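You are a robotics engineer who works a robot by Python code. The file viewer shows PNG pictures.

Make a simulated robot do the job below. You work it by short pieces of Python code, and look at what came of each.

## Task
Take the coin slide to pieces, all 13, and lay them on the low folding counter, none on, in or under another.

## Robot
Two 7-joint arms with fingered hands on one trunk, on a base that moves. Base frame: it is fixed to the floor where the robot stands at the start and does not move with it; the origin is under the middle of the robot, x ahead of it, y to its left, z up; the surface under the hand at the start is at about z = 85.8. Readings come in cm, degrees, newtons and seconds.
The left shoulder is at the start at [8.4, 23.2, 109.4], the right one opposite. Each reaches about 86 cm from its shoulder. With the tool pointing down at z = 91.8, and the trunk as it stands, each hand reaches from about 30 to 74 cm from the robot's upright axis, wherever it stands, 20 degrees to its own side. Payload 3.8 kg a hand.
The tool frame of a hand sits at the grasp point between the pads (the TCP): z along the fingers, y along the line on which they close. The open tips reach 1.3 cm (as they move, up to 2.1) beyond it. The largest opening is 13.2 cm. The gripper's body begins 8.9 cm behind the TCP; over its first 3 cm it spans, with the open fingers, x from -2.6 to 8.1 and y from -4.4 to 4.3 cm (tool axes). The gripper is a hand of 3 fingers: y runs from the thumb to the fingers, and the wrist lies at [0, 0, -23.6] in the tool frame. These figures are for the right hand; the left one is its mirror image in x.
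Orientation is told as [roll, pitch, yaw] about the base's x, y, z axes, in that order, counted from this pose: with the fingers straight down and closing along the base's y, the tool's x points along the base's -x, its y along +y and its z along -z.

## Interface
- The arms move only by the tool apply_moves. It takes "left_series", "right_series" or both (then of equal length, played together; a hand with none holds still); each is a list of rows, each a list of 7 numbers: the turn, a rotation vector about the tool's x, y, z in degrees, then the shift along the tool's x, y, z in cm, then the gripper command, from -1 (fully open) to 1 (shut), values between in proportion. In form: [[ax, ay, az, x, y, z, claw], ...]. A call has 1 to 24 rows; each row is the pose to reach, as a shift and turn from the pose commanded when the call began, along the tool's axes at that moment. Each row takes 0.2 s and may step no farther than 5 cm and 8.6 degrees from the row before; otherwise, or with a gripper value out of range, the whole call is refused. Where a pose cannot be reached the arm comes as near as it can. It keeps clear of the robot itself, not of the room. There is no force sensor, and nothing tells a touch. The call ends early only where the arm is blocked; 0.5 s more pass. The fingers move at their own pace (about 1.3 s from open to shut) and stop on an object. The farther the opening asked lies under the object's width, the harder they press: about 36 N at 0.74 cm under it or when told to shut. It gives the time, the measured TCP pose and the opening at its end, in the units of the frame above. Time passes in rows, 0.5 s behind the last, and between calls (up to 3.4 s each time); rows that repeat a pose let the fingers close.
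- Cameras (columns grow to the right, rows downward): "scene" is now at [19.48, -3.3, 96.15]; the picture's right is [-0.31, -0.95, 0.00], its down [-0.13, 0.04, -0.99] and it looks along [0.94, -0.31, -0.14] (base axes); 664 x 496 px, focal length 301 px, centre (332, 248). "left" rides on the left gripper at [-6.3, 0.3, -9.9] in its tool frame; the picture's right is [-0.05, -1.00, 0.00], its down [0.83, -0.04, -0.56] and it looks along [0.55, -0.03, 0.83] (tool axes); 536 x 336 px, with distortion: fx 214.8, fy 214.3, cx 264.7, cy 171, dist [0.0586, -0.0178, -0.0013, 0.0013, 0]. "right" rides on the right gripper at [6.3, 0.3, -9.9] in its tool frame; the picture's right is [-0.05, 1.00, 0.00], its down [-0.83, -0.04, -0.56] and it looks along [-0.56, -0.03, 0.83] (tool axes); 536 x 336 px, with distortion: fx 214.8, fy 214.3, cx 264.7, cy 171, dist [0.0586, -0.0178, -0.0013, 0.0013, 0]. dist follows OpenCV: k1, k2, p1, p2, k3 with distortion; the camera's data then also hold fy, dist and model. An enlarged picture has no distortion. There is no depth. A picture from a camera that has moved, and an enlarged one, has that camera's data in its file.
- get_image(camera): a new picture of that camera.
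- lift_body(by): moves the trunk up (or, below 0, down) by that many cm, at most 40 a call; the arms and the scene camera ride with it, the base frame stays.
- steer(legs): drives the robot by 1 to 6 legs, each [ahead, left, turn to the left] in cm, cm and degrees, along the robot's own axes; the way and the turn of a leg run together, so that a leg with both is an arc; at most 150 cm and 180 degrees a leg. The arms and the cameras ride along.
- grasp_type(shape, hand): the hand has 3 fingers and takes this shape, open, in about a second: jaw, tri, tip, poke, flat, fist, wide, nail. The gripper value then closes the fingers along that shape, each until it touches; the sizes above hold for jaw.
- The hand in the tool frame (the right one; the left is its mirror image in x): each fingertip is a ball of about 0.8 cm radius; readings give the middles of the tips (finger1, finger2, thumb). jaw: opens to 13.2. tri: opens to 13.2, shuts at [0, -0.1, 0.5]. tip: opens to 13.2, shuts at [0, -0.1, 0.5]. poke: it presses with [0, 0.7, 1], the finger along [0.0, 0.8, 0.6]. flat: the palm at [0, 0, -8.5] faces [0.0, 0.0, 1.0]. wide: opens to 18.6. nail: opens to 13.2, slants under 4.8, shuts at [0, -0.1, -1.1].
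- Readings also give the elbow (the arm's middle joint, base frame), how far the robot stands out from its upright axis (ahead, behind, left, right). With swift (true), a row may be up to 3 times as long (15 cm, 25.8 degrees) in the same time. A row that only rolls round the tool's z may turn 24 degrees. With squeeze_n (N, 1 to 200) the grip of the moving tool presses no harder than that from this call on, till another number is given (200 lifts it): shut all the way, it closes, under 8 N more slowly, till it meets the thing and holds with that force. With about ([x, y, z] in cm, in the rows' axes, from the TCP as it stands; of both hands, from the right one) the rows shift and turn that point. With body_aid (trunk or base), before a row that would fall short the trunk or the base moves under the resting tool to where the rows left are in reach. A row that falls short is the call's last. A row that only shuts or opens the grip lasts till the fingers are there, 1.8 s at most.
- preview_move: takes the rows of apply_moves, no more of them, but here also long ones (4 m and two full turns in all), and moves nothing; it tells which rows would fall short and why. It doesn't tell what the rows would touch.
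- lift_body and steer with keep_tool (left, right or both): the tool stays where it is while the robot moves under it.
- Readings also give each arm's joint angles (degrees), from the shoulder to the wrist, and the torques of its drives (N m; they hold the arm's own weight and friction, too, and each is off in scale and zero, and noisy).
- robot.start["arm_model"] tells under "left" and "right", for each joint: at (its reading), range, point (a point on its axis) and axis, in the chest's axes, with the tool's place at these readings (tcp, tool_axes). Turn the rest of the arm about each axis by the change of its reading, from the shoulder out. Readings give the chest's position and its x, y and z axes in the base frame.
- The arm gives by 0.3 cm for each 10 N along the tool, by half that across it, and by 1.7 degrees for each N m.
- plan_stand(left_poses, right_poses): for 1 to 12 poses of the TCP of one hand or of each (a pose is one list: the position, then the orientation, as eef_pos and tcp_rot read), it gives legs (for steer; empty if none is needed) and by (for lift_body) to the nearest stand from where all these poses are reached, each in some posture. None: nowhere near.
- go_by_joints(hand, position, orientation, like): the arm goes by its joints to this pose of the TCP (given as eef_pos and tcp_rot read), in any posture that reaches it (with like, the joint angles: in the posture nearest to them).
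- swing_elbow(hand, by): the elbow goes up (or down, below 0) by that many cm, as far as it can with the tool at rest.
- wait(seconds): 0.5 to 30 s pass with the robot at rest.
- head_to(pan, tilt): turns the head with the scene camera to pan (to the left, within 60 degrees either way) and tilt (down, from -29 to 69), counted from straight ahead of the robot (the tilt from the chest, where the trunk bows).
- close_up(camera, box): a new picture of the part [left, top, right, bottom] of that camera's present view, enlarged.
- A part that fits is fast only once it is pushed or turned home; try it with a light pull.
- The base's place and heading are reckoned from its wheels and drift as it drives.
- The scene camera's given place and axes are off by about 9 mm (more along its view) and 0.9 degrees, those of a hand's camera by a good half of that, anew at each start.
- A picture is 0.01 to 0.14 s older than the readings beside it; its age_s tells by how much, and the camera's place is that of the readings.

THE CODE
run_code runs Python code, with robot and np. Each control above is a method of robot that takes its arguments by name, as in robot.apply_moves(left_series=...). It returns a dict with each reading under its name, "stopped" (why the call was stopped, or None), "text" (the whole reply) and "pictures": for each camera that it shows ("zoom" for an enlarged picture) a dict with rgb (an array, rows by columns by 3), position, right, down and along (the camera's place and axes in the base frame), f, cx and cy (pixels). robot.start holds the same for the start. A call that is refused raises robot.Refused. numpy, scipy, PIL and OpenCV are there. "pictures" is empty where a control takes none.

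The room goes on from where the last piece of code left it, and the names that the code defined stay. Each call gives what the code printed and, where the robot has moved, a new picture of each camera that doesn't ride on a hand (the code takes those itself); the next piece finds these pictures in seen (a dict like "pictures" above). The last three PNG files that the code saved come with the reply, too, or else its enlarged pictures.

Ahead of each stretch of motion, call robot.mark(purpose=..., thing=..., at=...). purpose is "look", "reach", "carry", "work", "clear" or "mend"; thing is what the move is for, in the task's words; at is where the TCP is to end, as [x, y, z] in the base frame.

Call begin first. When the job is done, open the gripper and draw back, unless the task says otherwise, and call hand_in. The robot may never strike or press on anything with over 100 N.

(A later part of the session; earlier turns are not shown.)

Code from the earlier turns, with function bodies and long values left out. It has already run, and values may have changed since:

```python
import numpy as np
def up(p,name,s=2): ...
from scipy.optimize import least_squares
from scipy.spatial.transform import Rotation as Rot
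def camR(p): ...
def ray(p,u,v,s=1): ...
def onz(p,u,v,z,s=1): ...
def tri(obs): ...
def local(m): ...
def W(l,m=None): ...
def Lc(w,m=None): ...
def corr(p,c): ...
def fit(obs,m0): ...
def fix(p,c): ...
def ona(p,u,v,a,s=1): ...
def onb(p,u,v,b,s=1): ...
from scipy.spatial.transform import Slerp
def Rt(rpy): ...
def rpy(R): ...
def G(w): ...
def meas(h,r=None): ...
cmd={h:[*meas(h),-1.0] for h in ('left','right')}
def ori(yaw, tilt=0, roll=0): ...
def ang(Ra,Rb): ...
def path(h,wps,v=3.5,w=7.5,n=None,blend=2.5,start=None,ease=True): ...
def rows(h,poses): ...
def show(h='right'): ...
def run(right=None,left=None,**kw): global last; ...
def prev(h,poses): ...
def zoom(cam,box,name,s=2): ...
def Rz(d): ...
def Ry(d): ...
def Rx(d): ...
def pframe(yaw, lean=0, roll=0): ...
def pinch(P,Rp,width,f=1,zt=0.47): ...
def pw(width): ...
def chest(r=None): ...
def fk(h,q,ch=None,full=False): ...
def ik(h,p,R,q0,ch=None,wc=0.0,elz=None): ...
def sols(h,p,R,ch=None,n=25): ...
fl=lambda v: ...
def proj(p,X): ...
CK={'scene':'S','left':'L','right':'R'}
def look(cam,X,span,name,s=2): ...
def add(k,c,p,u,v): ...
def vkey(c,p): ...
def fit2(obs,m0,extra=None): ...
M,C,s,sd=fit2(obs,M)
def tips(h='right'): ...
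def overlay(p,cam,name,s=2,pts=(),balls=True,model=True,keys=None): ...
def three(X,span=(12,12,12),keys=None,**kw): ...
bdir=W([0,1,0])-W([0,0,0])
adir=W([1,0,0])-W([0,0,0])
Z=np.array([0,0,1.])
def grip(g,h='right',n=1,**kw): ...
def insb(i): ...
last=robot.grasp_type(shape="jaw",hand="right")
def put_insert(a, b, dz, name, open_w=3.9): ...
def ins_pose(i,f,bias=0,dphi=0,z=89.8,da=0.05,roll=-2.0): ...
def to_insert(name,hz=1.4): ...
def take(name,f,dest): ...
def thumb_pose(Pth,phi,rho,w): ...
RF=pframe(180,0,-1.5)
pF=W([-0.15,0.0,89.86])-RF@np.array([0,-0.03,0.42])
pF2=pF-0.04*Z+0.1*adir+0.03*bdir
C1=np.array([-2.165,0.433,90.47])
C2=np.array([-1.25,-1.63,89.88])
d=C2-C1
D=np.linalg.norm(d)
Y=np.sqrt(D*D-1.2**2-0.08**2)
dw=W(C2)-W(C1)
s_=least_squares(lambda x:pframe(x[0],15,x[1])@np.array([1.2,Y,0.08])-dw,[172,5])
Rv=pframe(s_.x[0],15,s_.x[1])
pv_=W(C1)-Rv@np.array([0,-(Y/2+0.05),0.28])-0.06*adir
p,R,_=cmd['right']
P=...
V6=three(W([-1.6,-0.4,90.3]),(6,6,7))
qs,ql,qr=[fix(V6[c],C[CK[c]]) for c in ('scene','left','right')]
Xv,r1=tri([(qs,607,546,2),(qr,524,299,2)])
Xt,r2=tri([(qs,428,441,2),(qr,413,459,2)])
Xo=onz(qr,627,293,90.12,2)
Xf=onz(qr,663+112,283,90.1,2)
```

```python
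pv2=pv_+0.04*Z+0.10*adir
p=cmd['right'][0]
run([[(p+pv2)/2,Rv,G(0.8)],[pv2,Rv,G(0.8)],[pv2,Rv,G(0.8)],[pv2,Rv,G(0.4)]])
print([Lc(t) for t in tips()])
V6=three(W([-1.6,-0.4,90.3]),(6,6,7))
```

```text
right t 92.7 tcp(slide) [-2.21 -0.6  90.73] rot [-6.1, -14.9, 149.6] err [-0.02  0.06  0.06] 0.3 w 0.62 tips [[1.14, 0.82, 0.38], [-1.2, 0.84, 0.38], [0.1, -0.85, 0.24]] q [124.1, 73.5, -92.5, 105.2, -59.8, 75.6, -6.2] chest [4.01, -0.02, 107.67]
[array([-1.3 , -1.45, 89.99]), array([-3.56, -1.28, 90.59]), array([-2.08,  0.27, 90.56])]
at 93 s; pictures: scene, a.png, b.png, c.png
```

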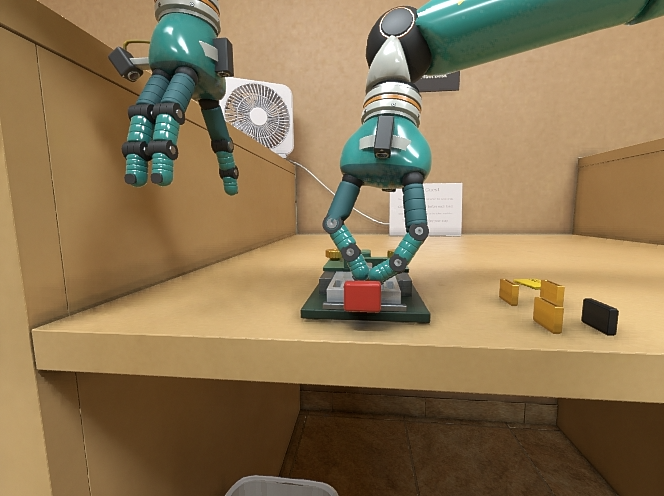

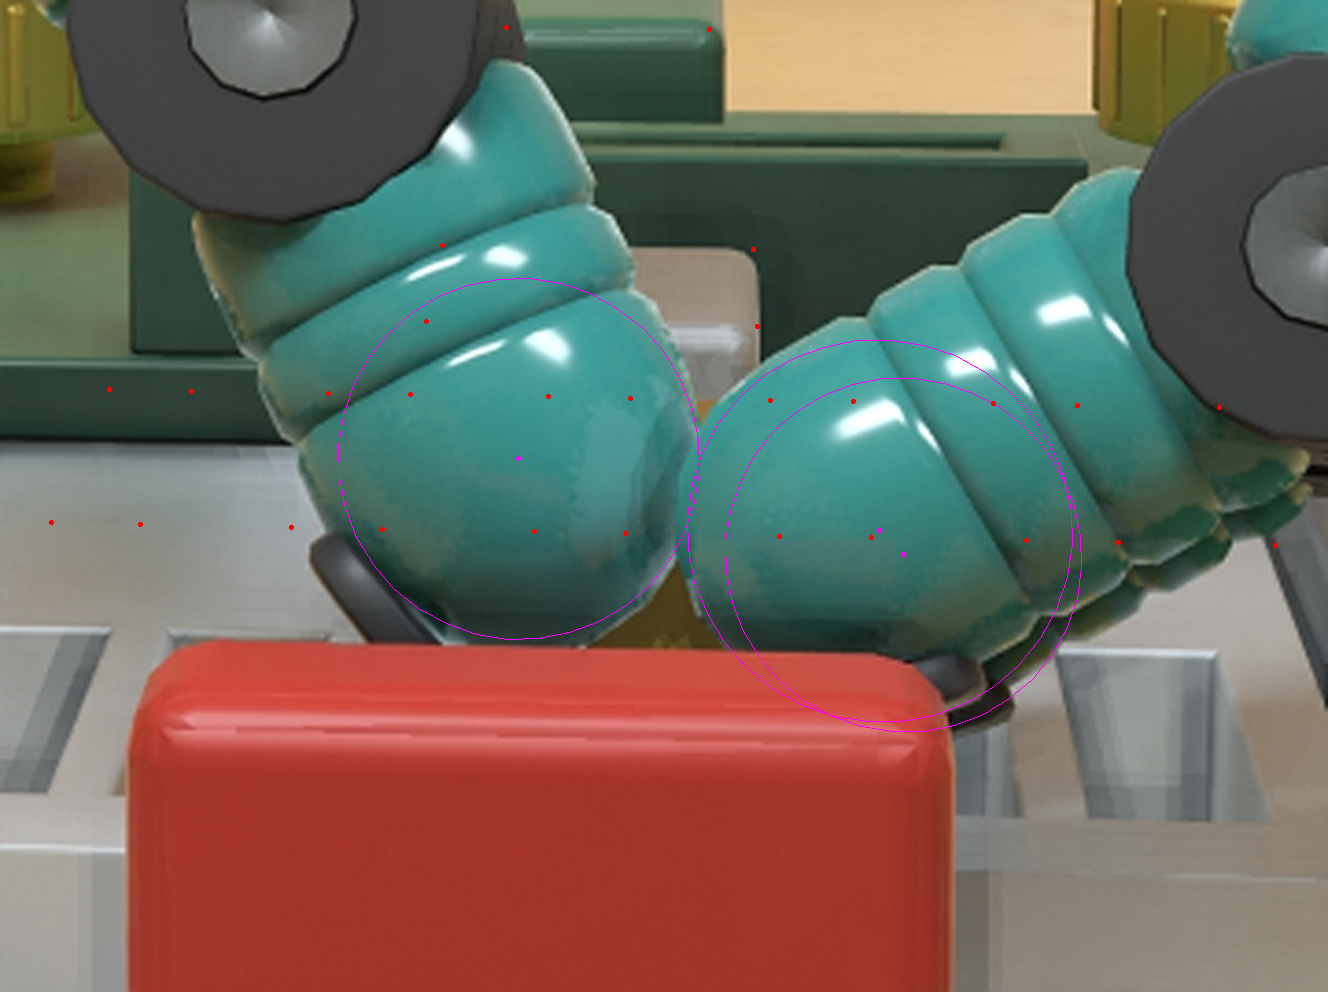

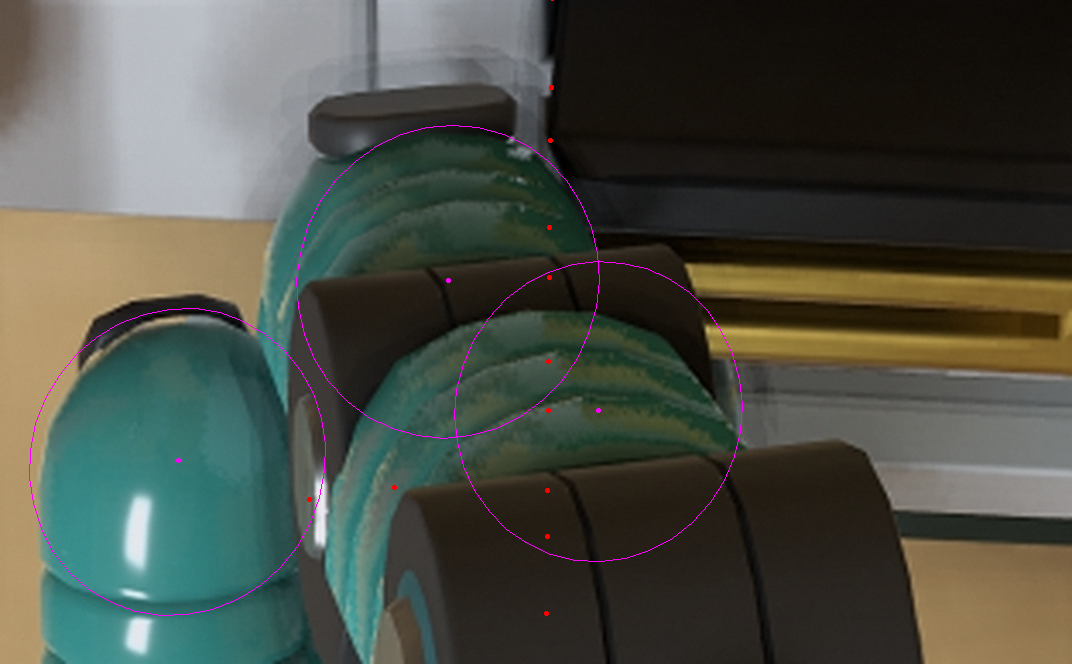

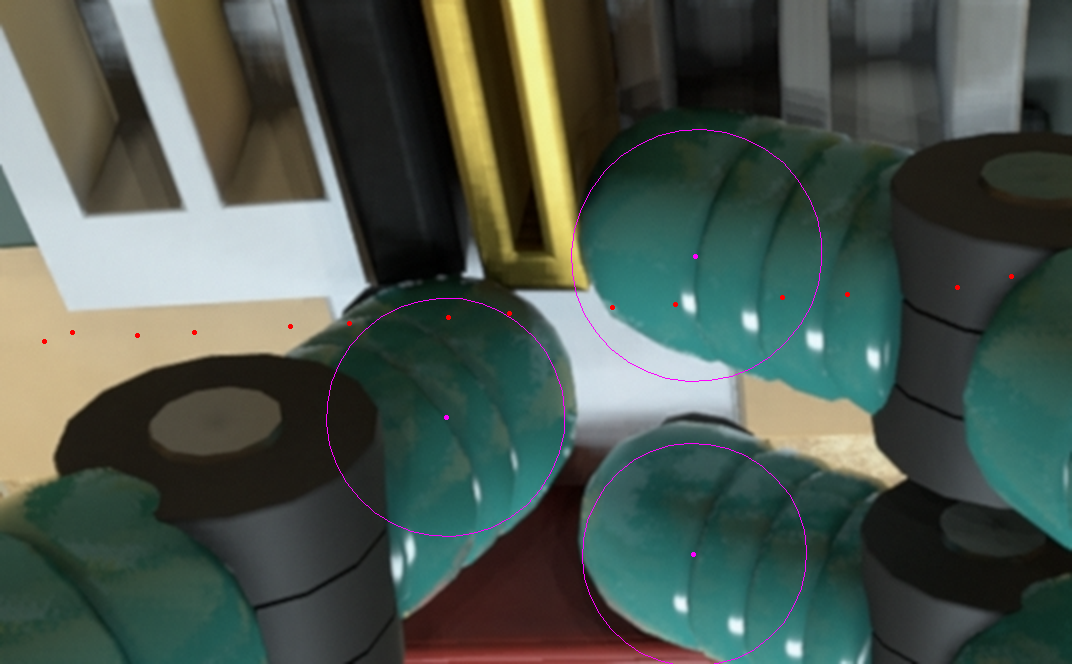

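```python
run(path('right',[(pv2+0.15*Z-0.09*bdir,None,None),(pv2+0.75*Z-0.12*bdir,None,None)],v=0.2,blend=0.05))
print([Lc(t) for t in tips()])
V6=three(W([-1.0,-0.4,90.4]),(7,7,7),balls=False)
```

```text
right t 94.2 tcp(slide) [-2.13 -0.72 91.27] rot [-6.1, -14.9, 149.6] err [ 0.05  0.02 -0.15] 0.3 w 0.4 tips [[1.24, 0.95, 0.53], [-1.23, 0.91, 0.43], [-0.01, -1.14, 0.33]] q [124.7, 73.9, -92.1, 105.1, -59.3, 76.5, -6.2] chest [4.02, -0.02, 107.67]
[array([-1.18, -1.7 , 90.34]), array([-3.53, -1.46, 91.08]), array([-2.09,  0.45, 91.07])]
at 94 s; pictures: scene, a.png, b.png, c.png
```

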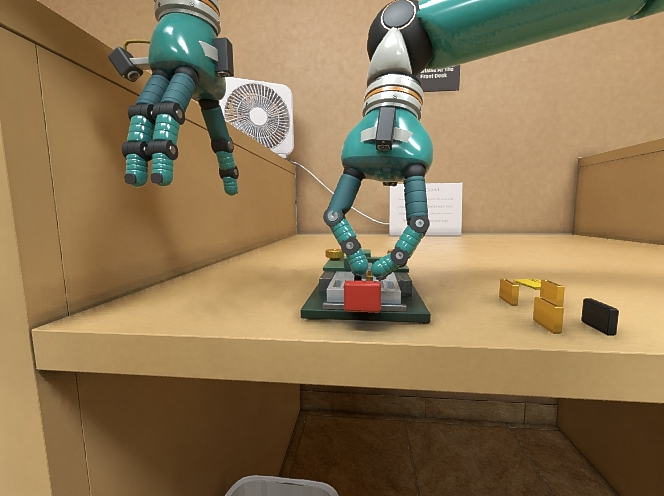

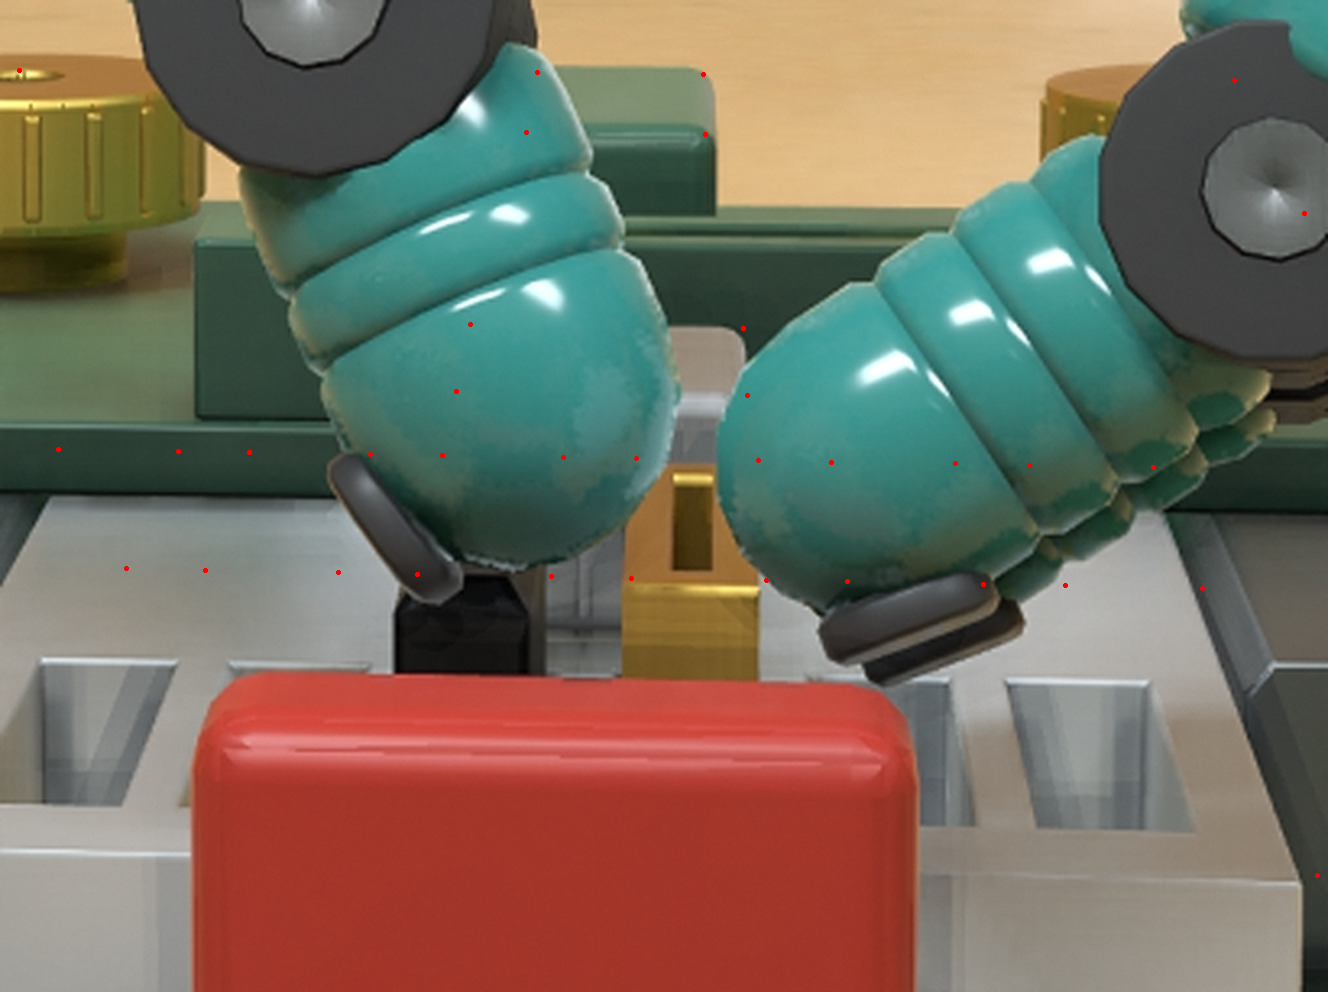

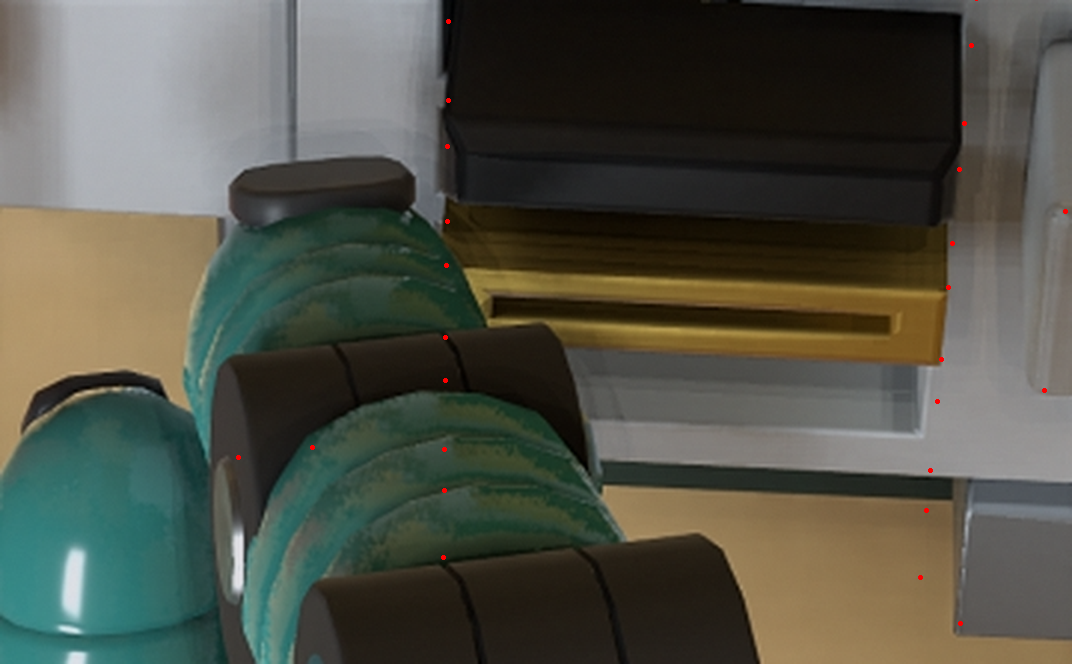

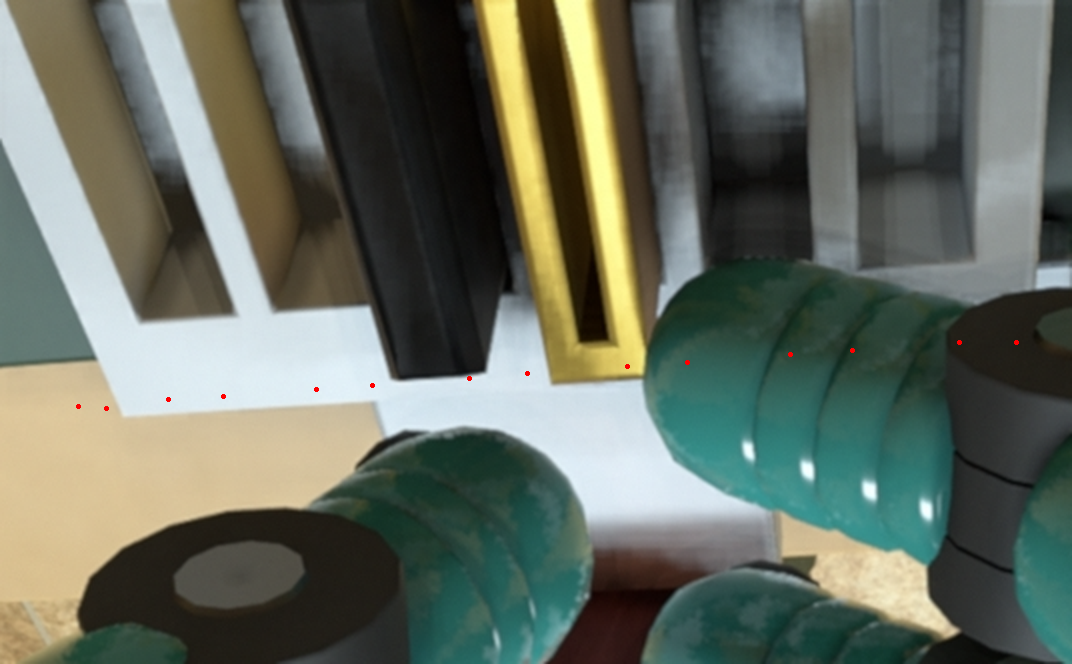

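```python
NUT={'R':np.array([M['nut_a'],-M['nut_b']]),'L':np.array([M['nut_a'],M['nut_b']])}
def nut_pose(n,yaw,z,off=0.23):
    R=pframe(yaw);return W([*NUT[n],z])-R@np.array([0,off,0.36]),R
qq=np.array(last['right_joint angles'])
for n in 'RL':
    for yaw in (180,):
        q,e,el=ik('right',*nut_pose(n,yaw,90.7),qq);print(n,yaw,q,e,el)
seq=[(*nut_pose('R',y,z),0) for y,z in [(150,95),(60,95),(20,91),(10,91),(0,91),(-10,91),(-20,91),(100,91),(200,91),(300,91),(320,91),(330,91),(340,91)]]
prev('right',seq)
```

```text
R 180 [125.89  69.22 -96.56  85.27 -71.94  82.18 -24.66] 0.0005047038148485681 [ 33.44 -42.15 117.84]
L 180 [126.94  54.2  -96.59  71.68 -69.88  82.89 -23.08] 0.0009813653394105239 [ 37.71 -34.84 117.38]
right hand would fall short: row 6, 7, 13 (row 6: joint 7 at its end (1 is at the shoulder); short by 0.2 cm and 20.0 degrees; another posture of the arm reaches the last pose; with body_aid the robot looks for a place from which the rows are in reach)
right fingertips at the last pose, as now bent (base frame): [[57.5, -24.1, 90.8], [59.1, -25.8, 90.8], [56.9, -26.4, 90.9]]
at 94 s; pictures: scene
```

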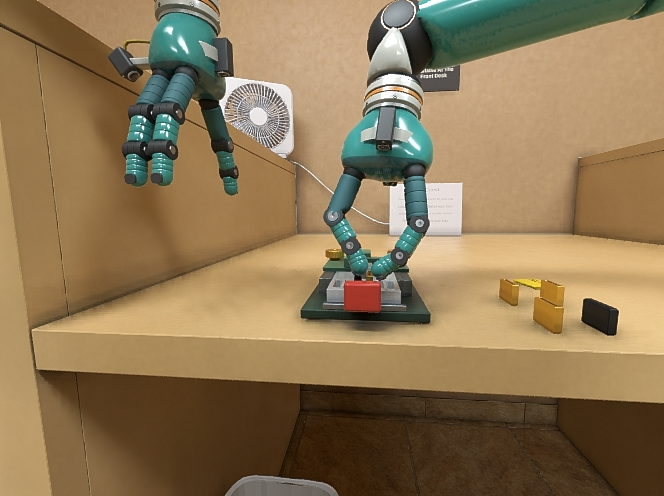

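```python
pn,Rn=nut_pose('R',5,90.68)
robot.mark(purpose="reach", thing="right thumb nut", at=fl(pn))
p,R,_=cmd['right']
P=path('right',[(p+2.2*Z+0.5*adir,pframe(160,11,4),G(1.2)),(W([5,-3,94.6]),pframe(90,3,1),G(2.6)),(pn+3*Z,pframe(15),G(3.0)),(pn+1.3*Z,Rn,G(3.0))],v=2.0,w=15,blend=1.5)
print(len(P))
run(P,swift=True,squeeze_n=15)
print([Lc(t) for t in tips()])
V6=three(W([*NUT['R'],91.0]),(9,10,10))
```

```text
14
right t 97.4 tcp(slide) [11.71 -4.7  92.42] rot [0.1, 0.3, -20.6] err [-0.09  0.02  0.08] 0.4 w 2.97 tips [[1.14, 2.29, 0.62], [-1.22, 2.35, 0.53], [0.0, -2.36, 0.35]] q [138.7, 67.9, -114.6, 84.8, -62.4, 75.9, 146.4] chest [4.06, -0.04, 107.53]
[array([10.38, -2.51, 91.81]), array([12.73, -2.25, 91.89]), array([11.91, -7.05, 92.07])]
at 97 s; pictures: scene, a.png, b.png, c.png
```

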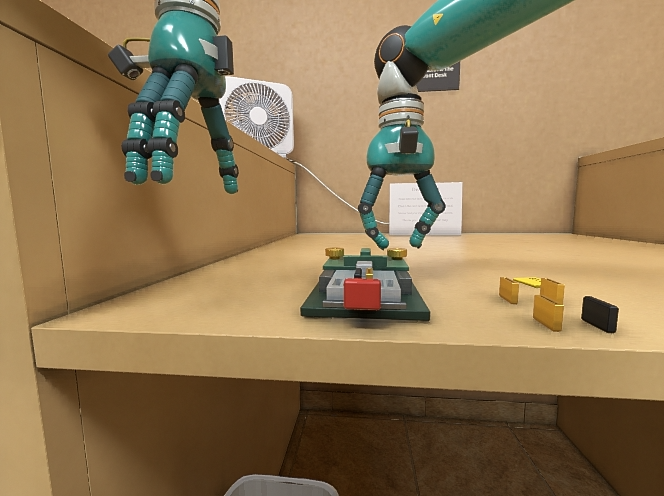

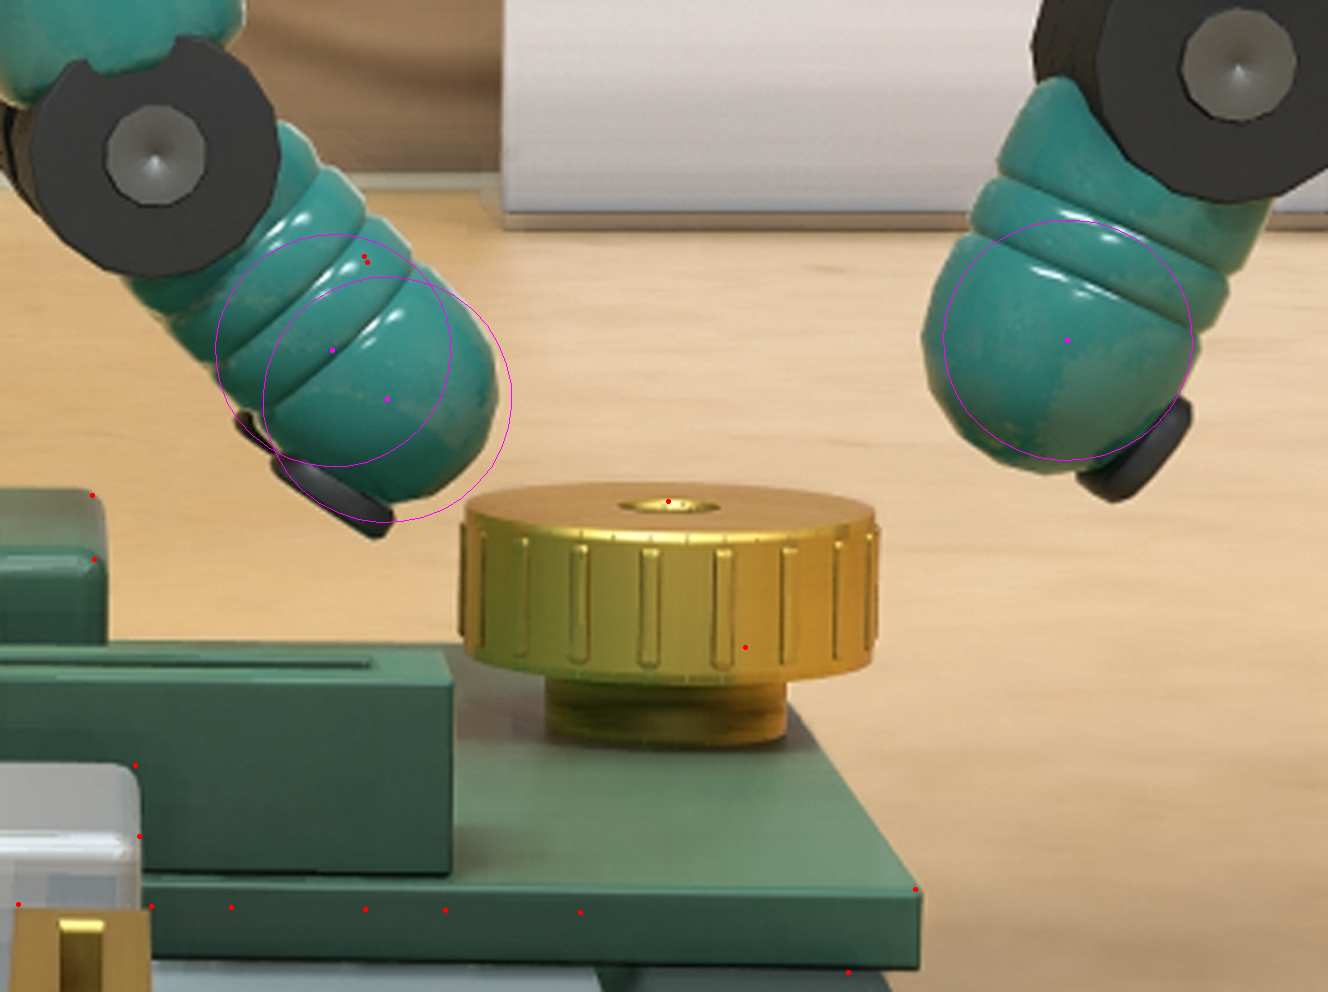

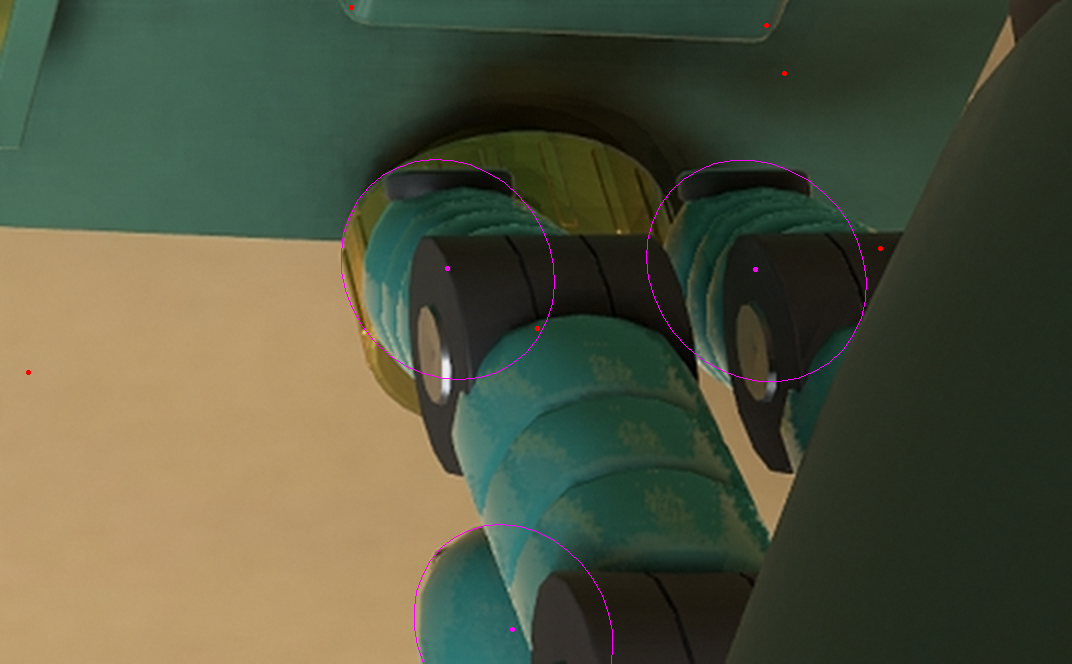

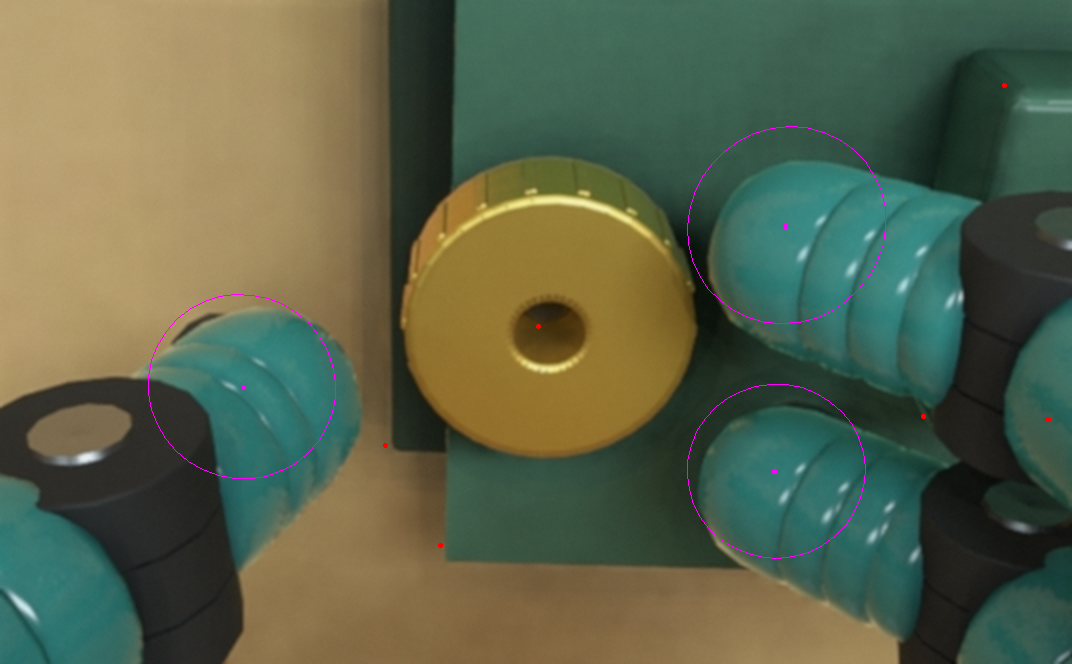

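```python
zg=90.66
pn,Rn=nut_pose('R',5,zg)
run(path('right',[(pn,Rn,G(2.9))],v=0.7)+[[pn,Rn,G(1.3)]],squeeze_n=14)
print([Lc(t) for t in tips()])
Va=look('scene',W([*NUT['R'],90.5]),9,'a.png');overlay(Va,'scene','a.png',balls=False)
robot.mark(purpose="work", thing="right thumb nut", at=fl(pn))
def turn(n,y0,y1,z0,z1,g,step=22,off=0.23):
    k=int(np.ceil(abs(y1-y0)/step))+1
    sp=np.ones(k);sp[0]=sp[-1]=0.5;u=np.cumsum(sp)/sp.sum()
    return [[*nut_pose(n,y0+(y1-y0)*t,z0+(z1-z0)*t,off),g] for t in u]
P=turn('R',5,95,zg,zg+0.05,G(1.3),step=18)
try: run(P)
except robot.Refused as e: print('refused',e); run(P,swift=True)
print([Lc(t) for t in tips()])
Vb=look('scene',W([*NUT['R'],90.5]),9,'b.png');overlay(Vb,'scene','b.png',balls=False)
Vc=look('right',W([*NUT['R'],90.5]),10,'c.png');overlay(Vc,'right','c.png',balls=False)
```

```text
right t 99.5 tcp(slide) [11.82 -4.61 90.93] rot [0.2, 0.2, -20.4] err [ 0.04  0.05 -0.09] 0.29 w 2.09 tips [[1.18, 1.61, 0.43], [-1.2, 1.63, 0.53], [0.0, -1.8, 0.27]] q [139.4, 67.5, -117.2, 85.4, -61.7, 73.5, 146.1] chest [4.07, 0.06, 107.34]
[array([10.5 , -3.11, 90.51]), array([12.87, -2.89, 90.4 ]), array([11.97, -6.41, 90.65])]
right t 101.2 tcp(slide) [11.99 -4.37 91.05] rot [0.2, -0.1, 69.7] err [ 0.    0.07 -0.02] 0.23 w 1.99 tips [[1.18, 1.61, 0.43], [-1.26, 1.54, 0.49], [0.0, -1.8, 0.27]] q [131.6, 68.9, -105.2, 84.9, -67.6, 78.7, 58.3] chest [4.07, 0.0, 107.56]
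[array([10.49, -5.68, 90.62]), array([10.34, -3.25, 90.57]), array([13.78, -4.21, 90.77])]
at 101 s; pictures: scene, a.png, b.png, c.png
```

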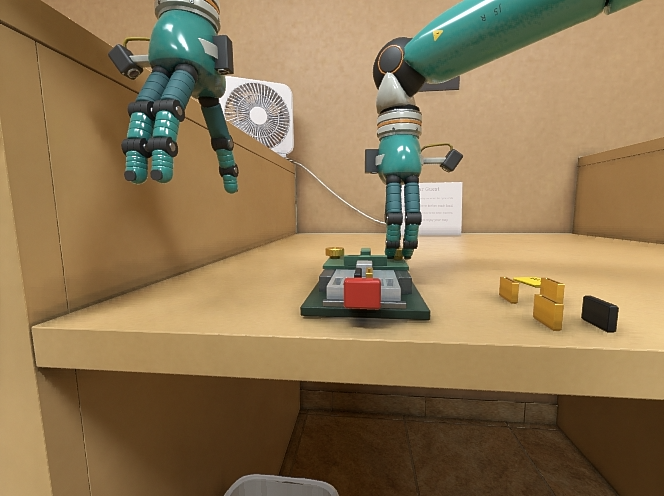

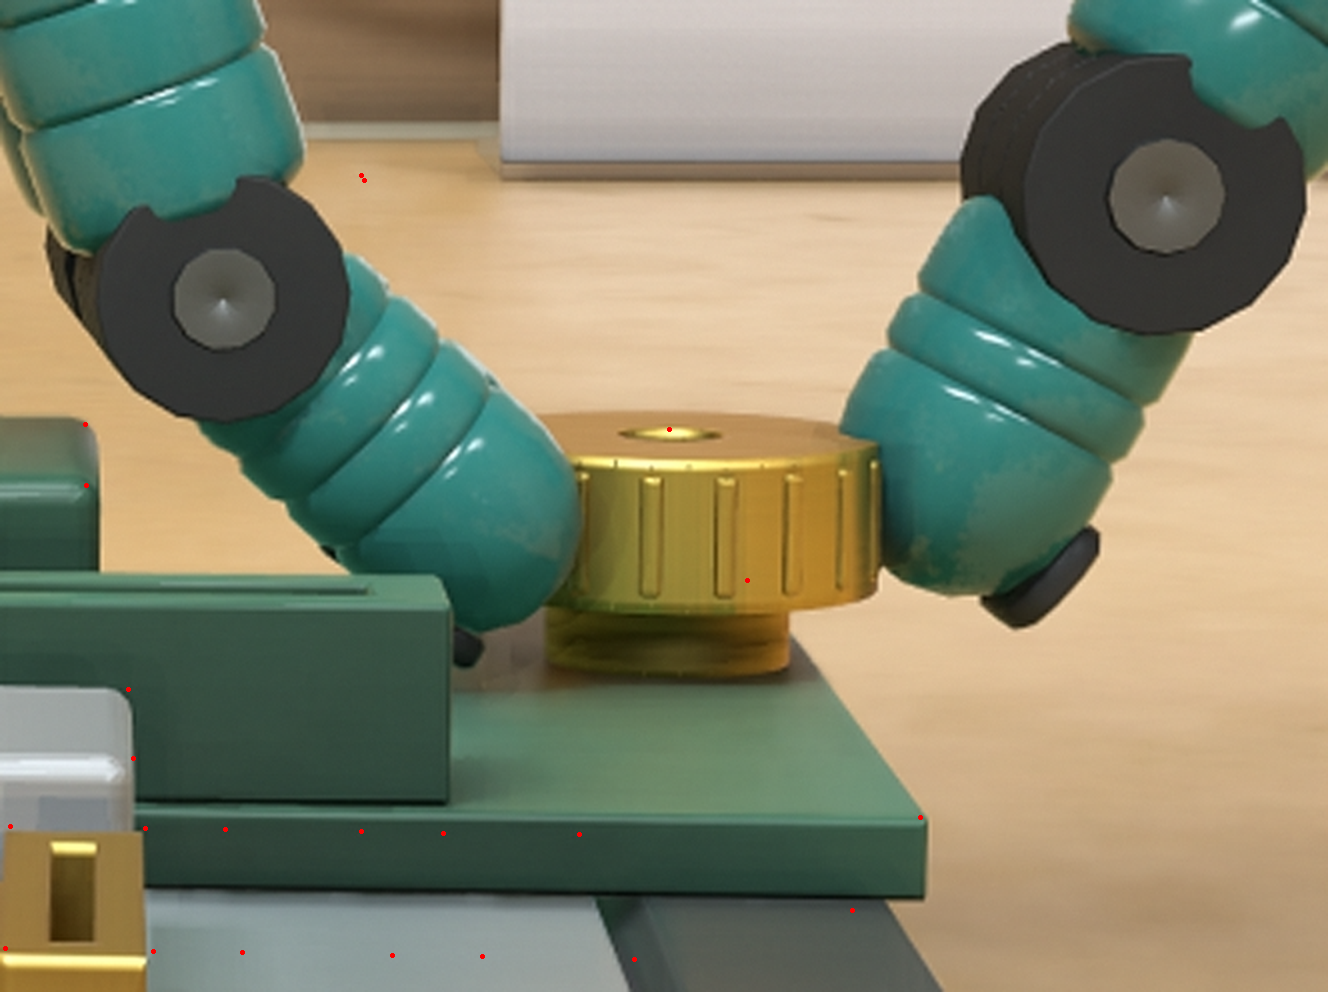

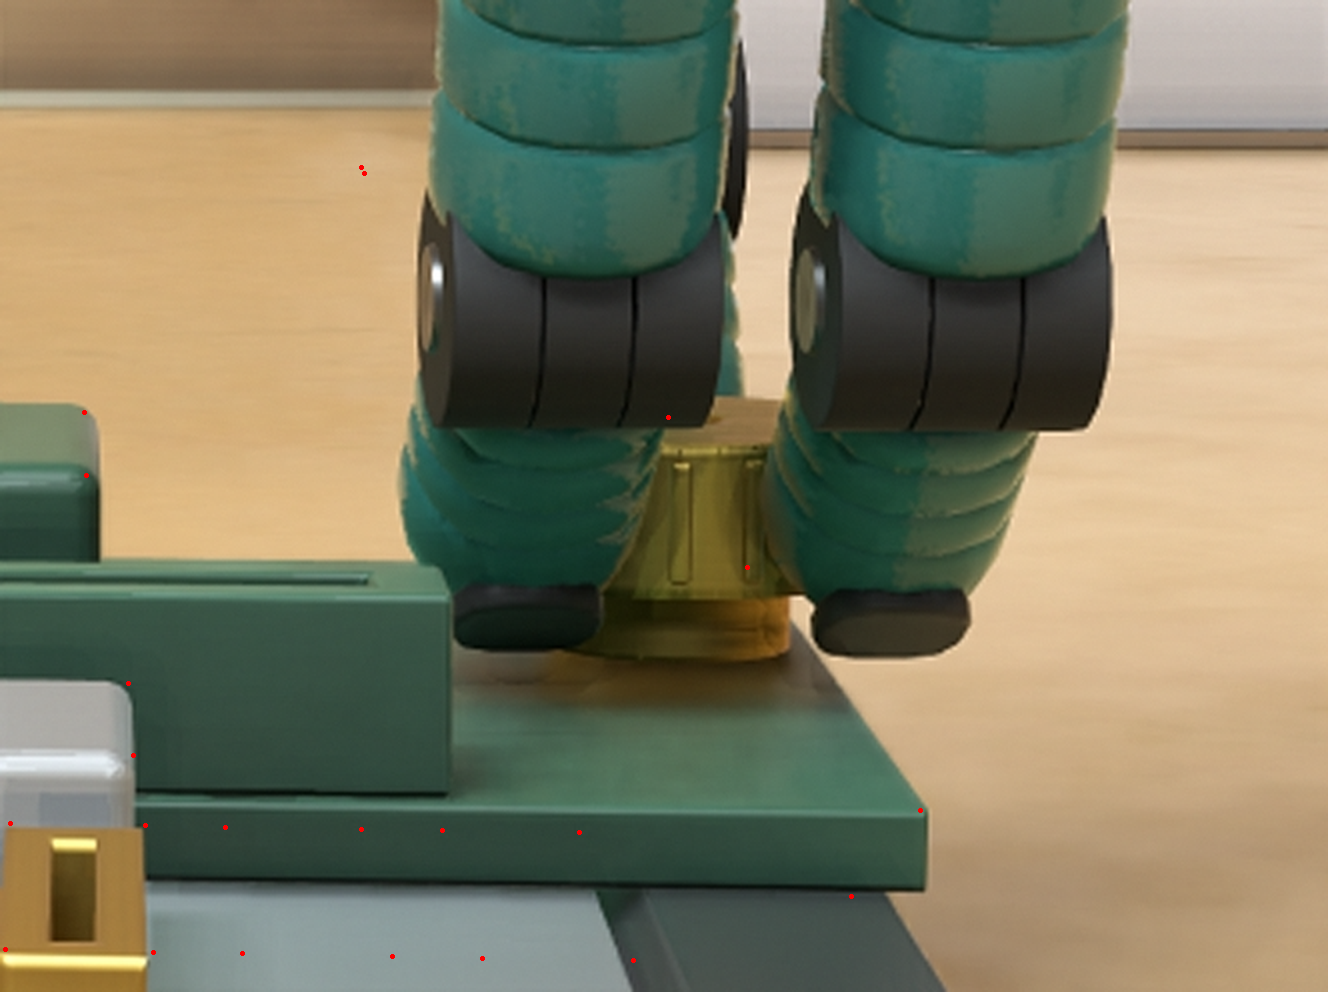

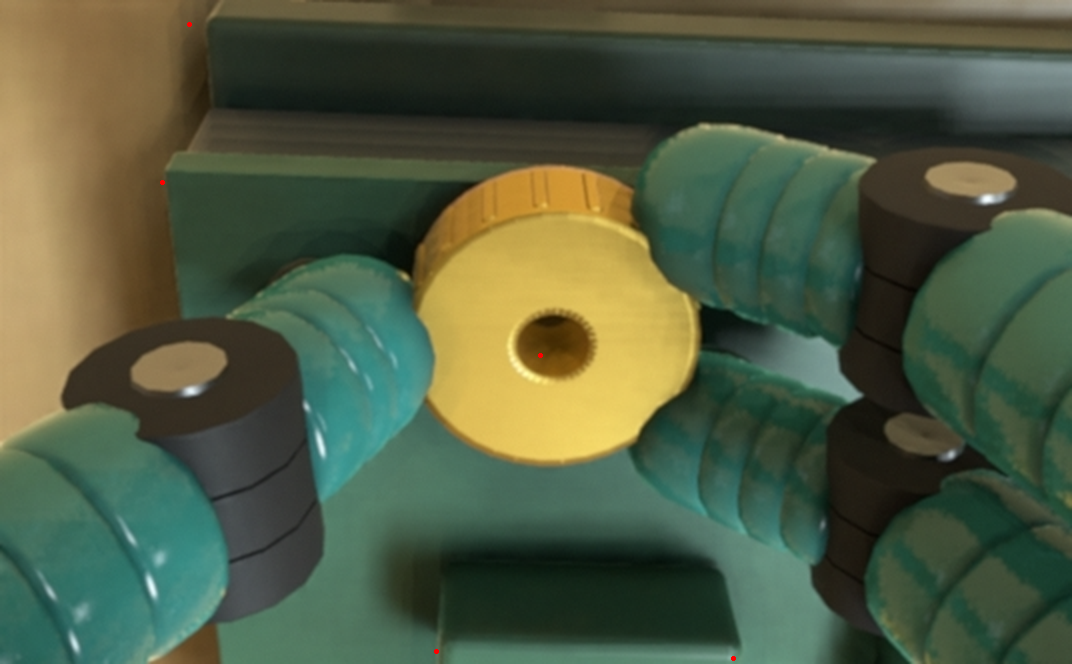

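```python
run(turn('R',95,312,zg+0.05,zg+0.15,G(1.3)))
print([Lc(t) for t in tips()])
Vb=look('scene',W([*NUT['R'],90.5]),7,'b.png');overlay(Vb,'scene','b.png',balls=False)
Vc=look('right',W([*NUT['R'],90.5]),8,'c.png');overlay(Vc,'right','c.png',balls=False)
```

```text
right t 103.9 tcp(slide) [11.72 -4.52 91.14] rot [0.3, -0.1, -73.2] err [ 0.13  0.03 -0.03] 0.35 w 1.92 tips [[1.18, 1.61, 0.43], [-1.26, 1.54, 0.49], [0.0, -1.8, 0.27]] q [121.9, 70.7, -88.9, 86.7, -75.4, 85.8, -155.5] chest [4.2, -0.03, 107.29]
[array([12.12, -2.56, 90.72]), array([13.71, -4.42, 90.66]), array([10.38, -5.73, 90.86])]
at 104 s; pictures: scene, b.png, c.png
```

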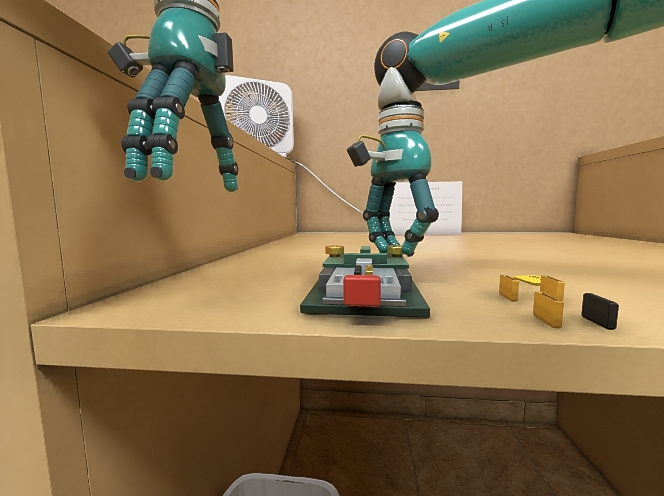

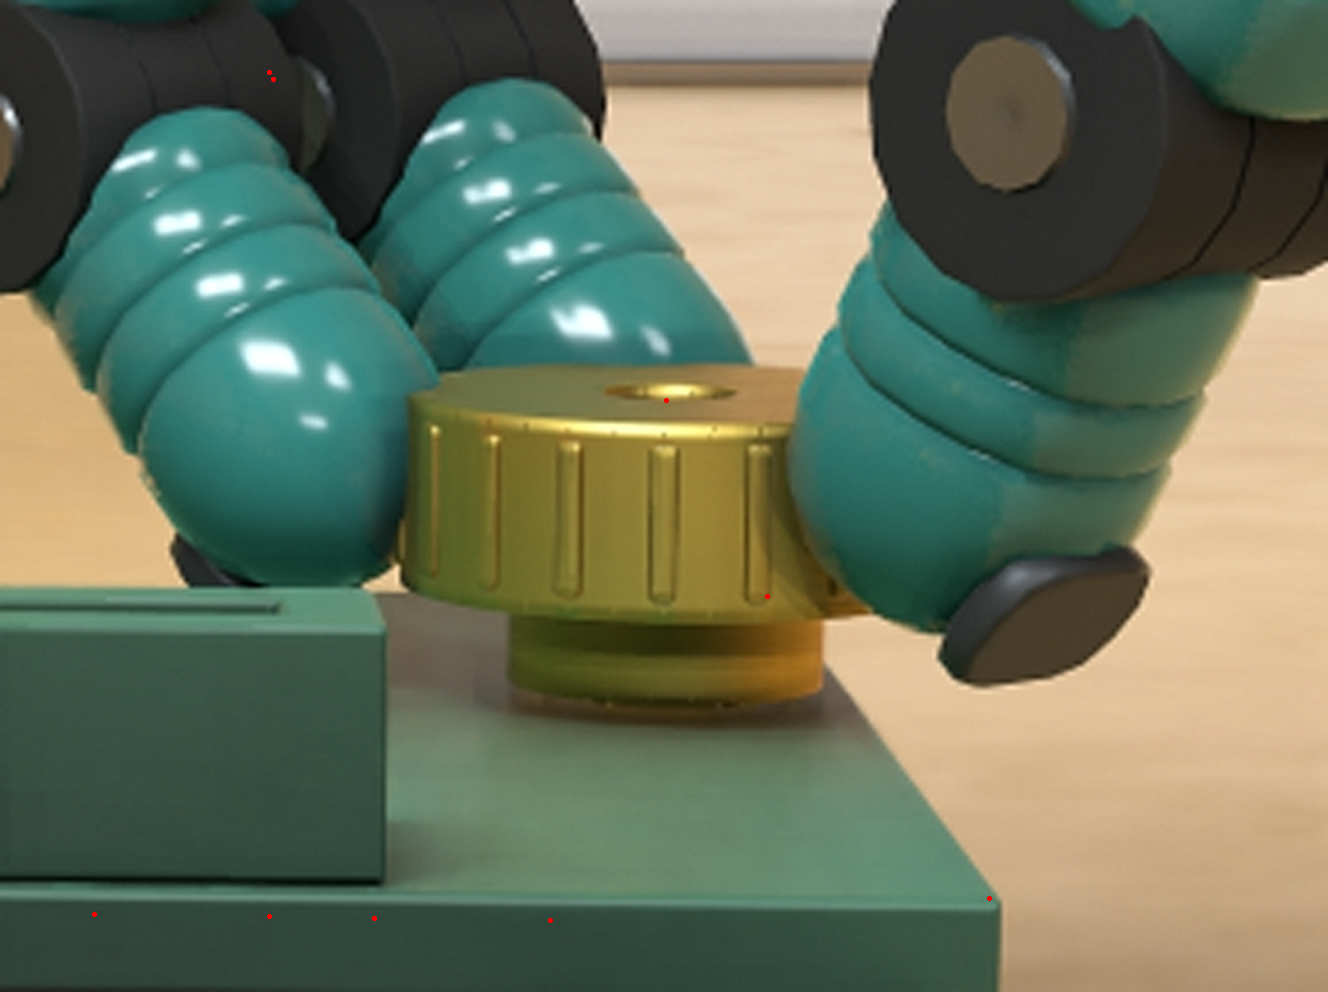

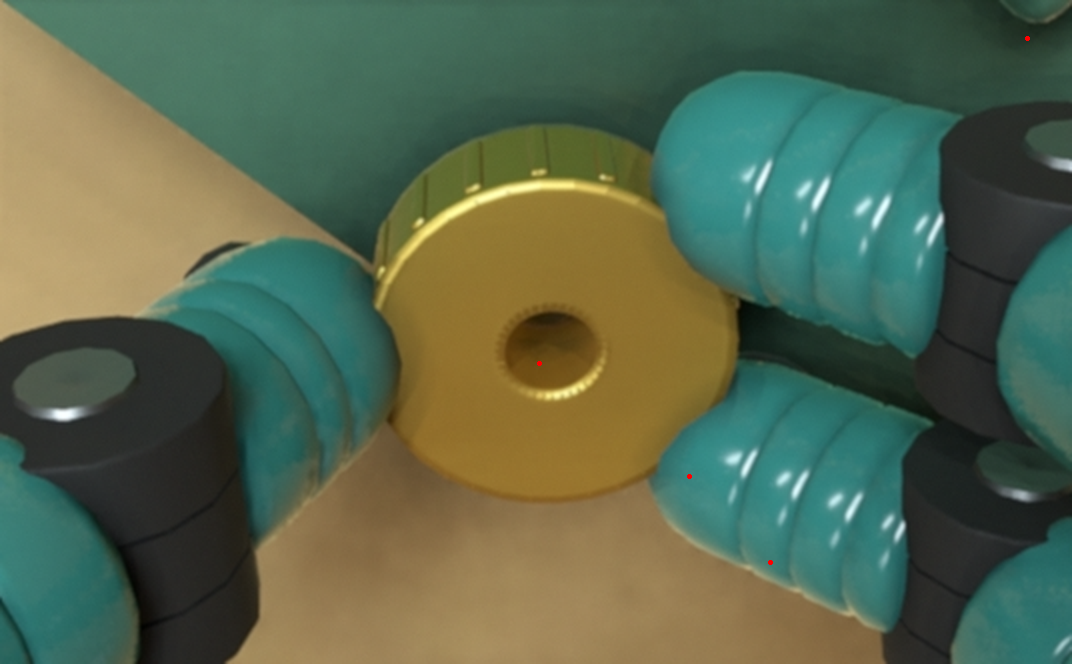

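```python
Y0,Y1=2,314
def rewind(n,z,yfrom):
    p,R,_=cmd['right'];zc=Lc(p)[2]-0.36
    P=[[p,R,G(2.9)]]
    T=turn(n,yfrom,Y0,z+0.35,z+0.35,G(2.9),step=23.5)
    T[0][0]=T[0][0]-0.1*Z;T[-2][0]=T[-2][0]-0.15*Z;T[-1][0]=T[-1][0]-0.35*Z
    P+=T+[[T[-1][0],T[-1][1],G(1.3)]]
    return run(P)
def stroke(n,z,rise=0.22):
    return run(turn(n,Y0,Y1,z,z+rise,G(1.3),step=23.5))
def nutlook(n,name='a.png'):
    V=look('scene',W([*NUT[n],90.4]),7,name);overlay(V,'scene',name,balls=False,keys=['nut','cov']);return V
zg=90.70
rewind('R',zg,312);stroke('R',zg)
Vb=nutlook('R')
```

```text
Traceback (most recent call last):
  File "code46", line 15, in <module>
    rewind('R',zg,312);stroke('R',zg)
    ~~~~~~^^^^^^^^^^^^
  File "code46", line 9, in rewind
    return run(P)
  File "code8", line 54, in run
    last=robot.apply_moves(**a,**kw)
Refused: row 16 steps farther than a row can; nothing moved
at 104 s; pictures: scene
```

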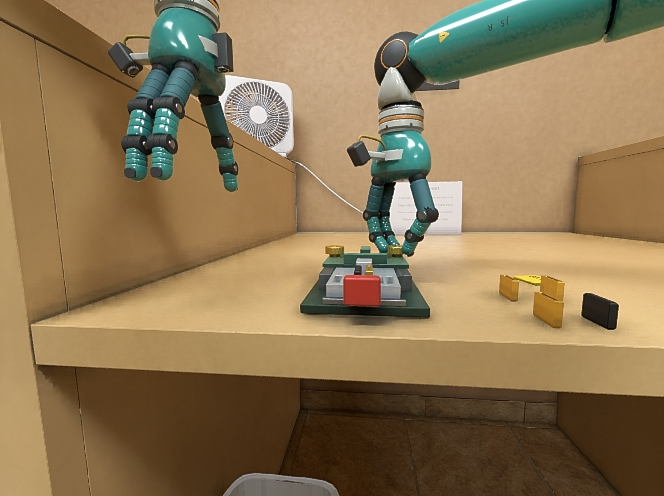

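```python
def rewind(n,z,yfrom):
    p,R,_=cmd['right'];zc=Lc(p)[2]-0.36
    P=[[p,R,G(2.9)]]
    T=turn(n,yfrom,Y0,z,z,G(2.9),step=23.5);k=len(T)
    for i,t in enumerate(T):
        up_=min(zc-z+0.09*(i+1),0.33,0.11*(k-1-i));t[0]=t[0]+up_*Z
    P+=T+[[T[-1][0],T[-1][1],G(1.3)]]
    return run(P)
rewind('R',zg,312);stroke('R',zg)
Vb=nutlook('R')
```

```text
right t 109.2 tcp(slide) [11.79 -4.72 90.89] rot [-0.1, -0.2, -23.2] err [-0.02 -0.03 -0.17] 0.27 w 2.07 tips [[1.18, 1.61, 0.43], [-1.24, 1.75, 0.39], [0.0, -1.8, 0.27]] q [138.9, 68.0, -115.9, 86.1, -62.9, 74.0, 149.7] chest [4.17, -0.01, 107.27]
right t 113.4 tcp(slide) [11.62 -4.59 91.15] rot [0.1, 0.0, -71.3] err [ 0.01  0.02 -0.13] 0.11 w 2.02 tips [[1.18, 1.61, 0.43], [-1.17, 1.62, 0.51], [0.0, -1.8, 0.27]] q [122.5, 70.7, -89.3, 86.6, -75.0, 85.9, -157.4] chest [4.15, -0.04, 107.17]
at 113 s; pictures: scene, a.png
```

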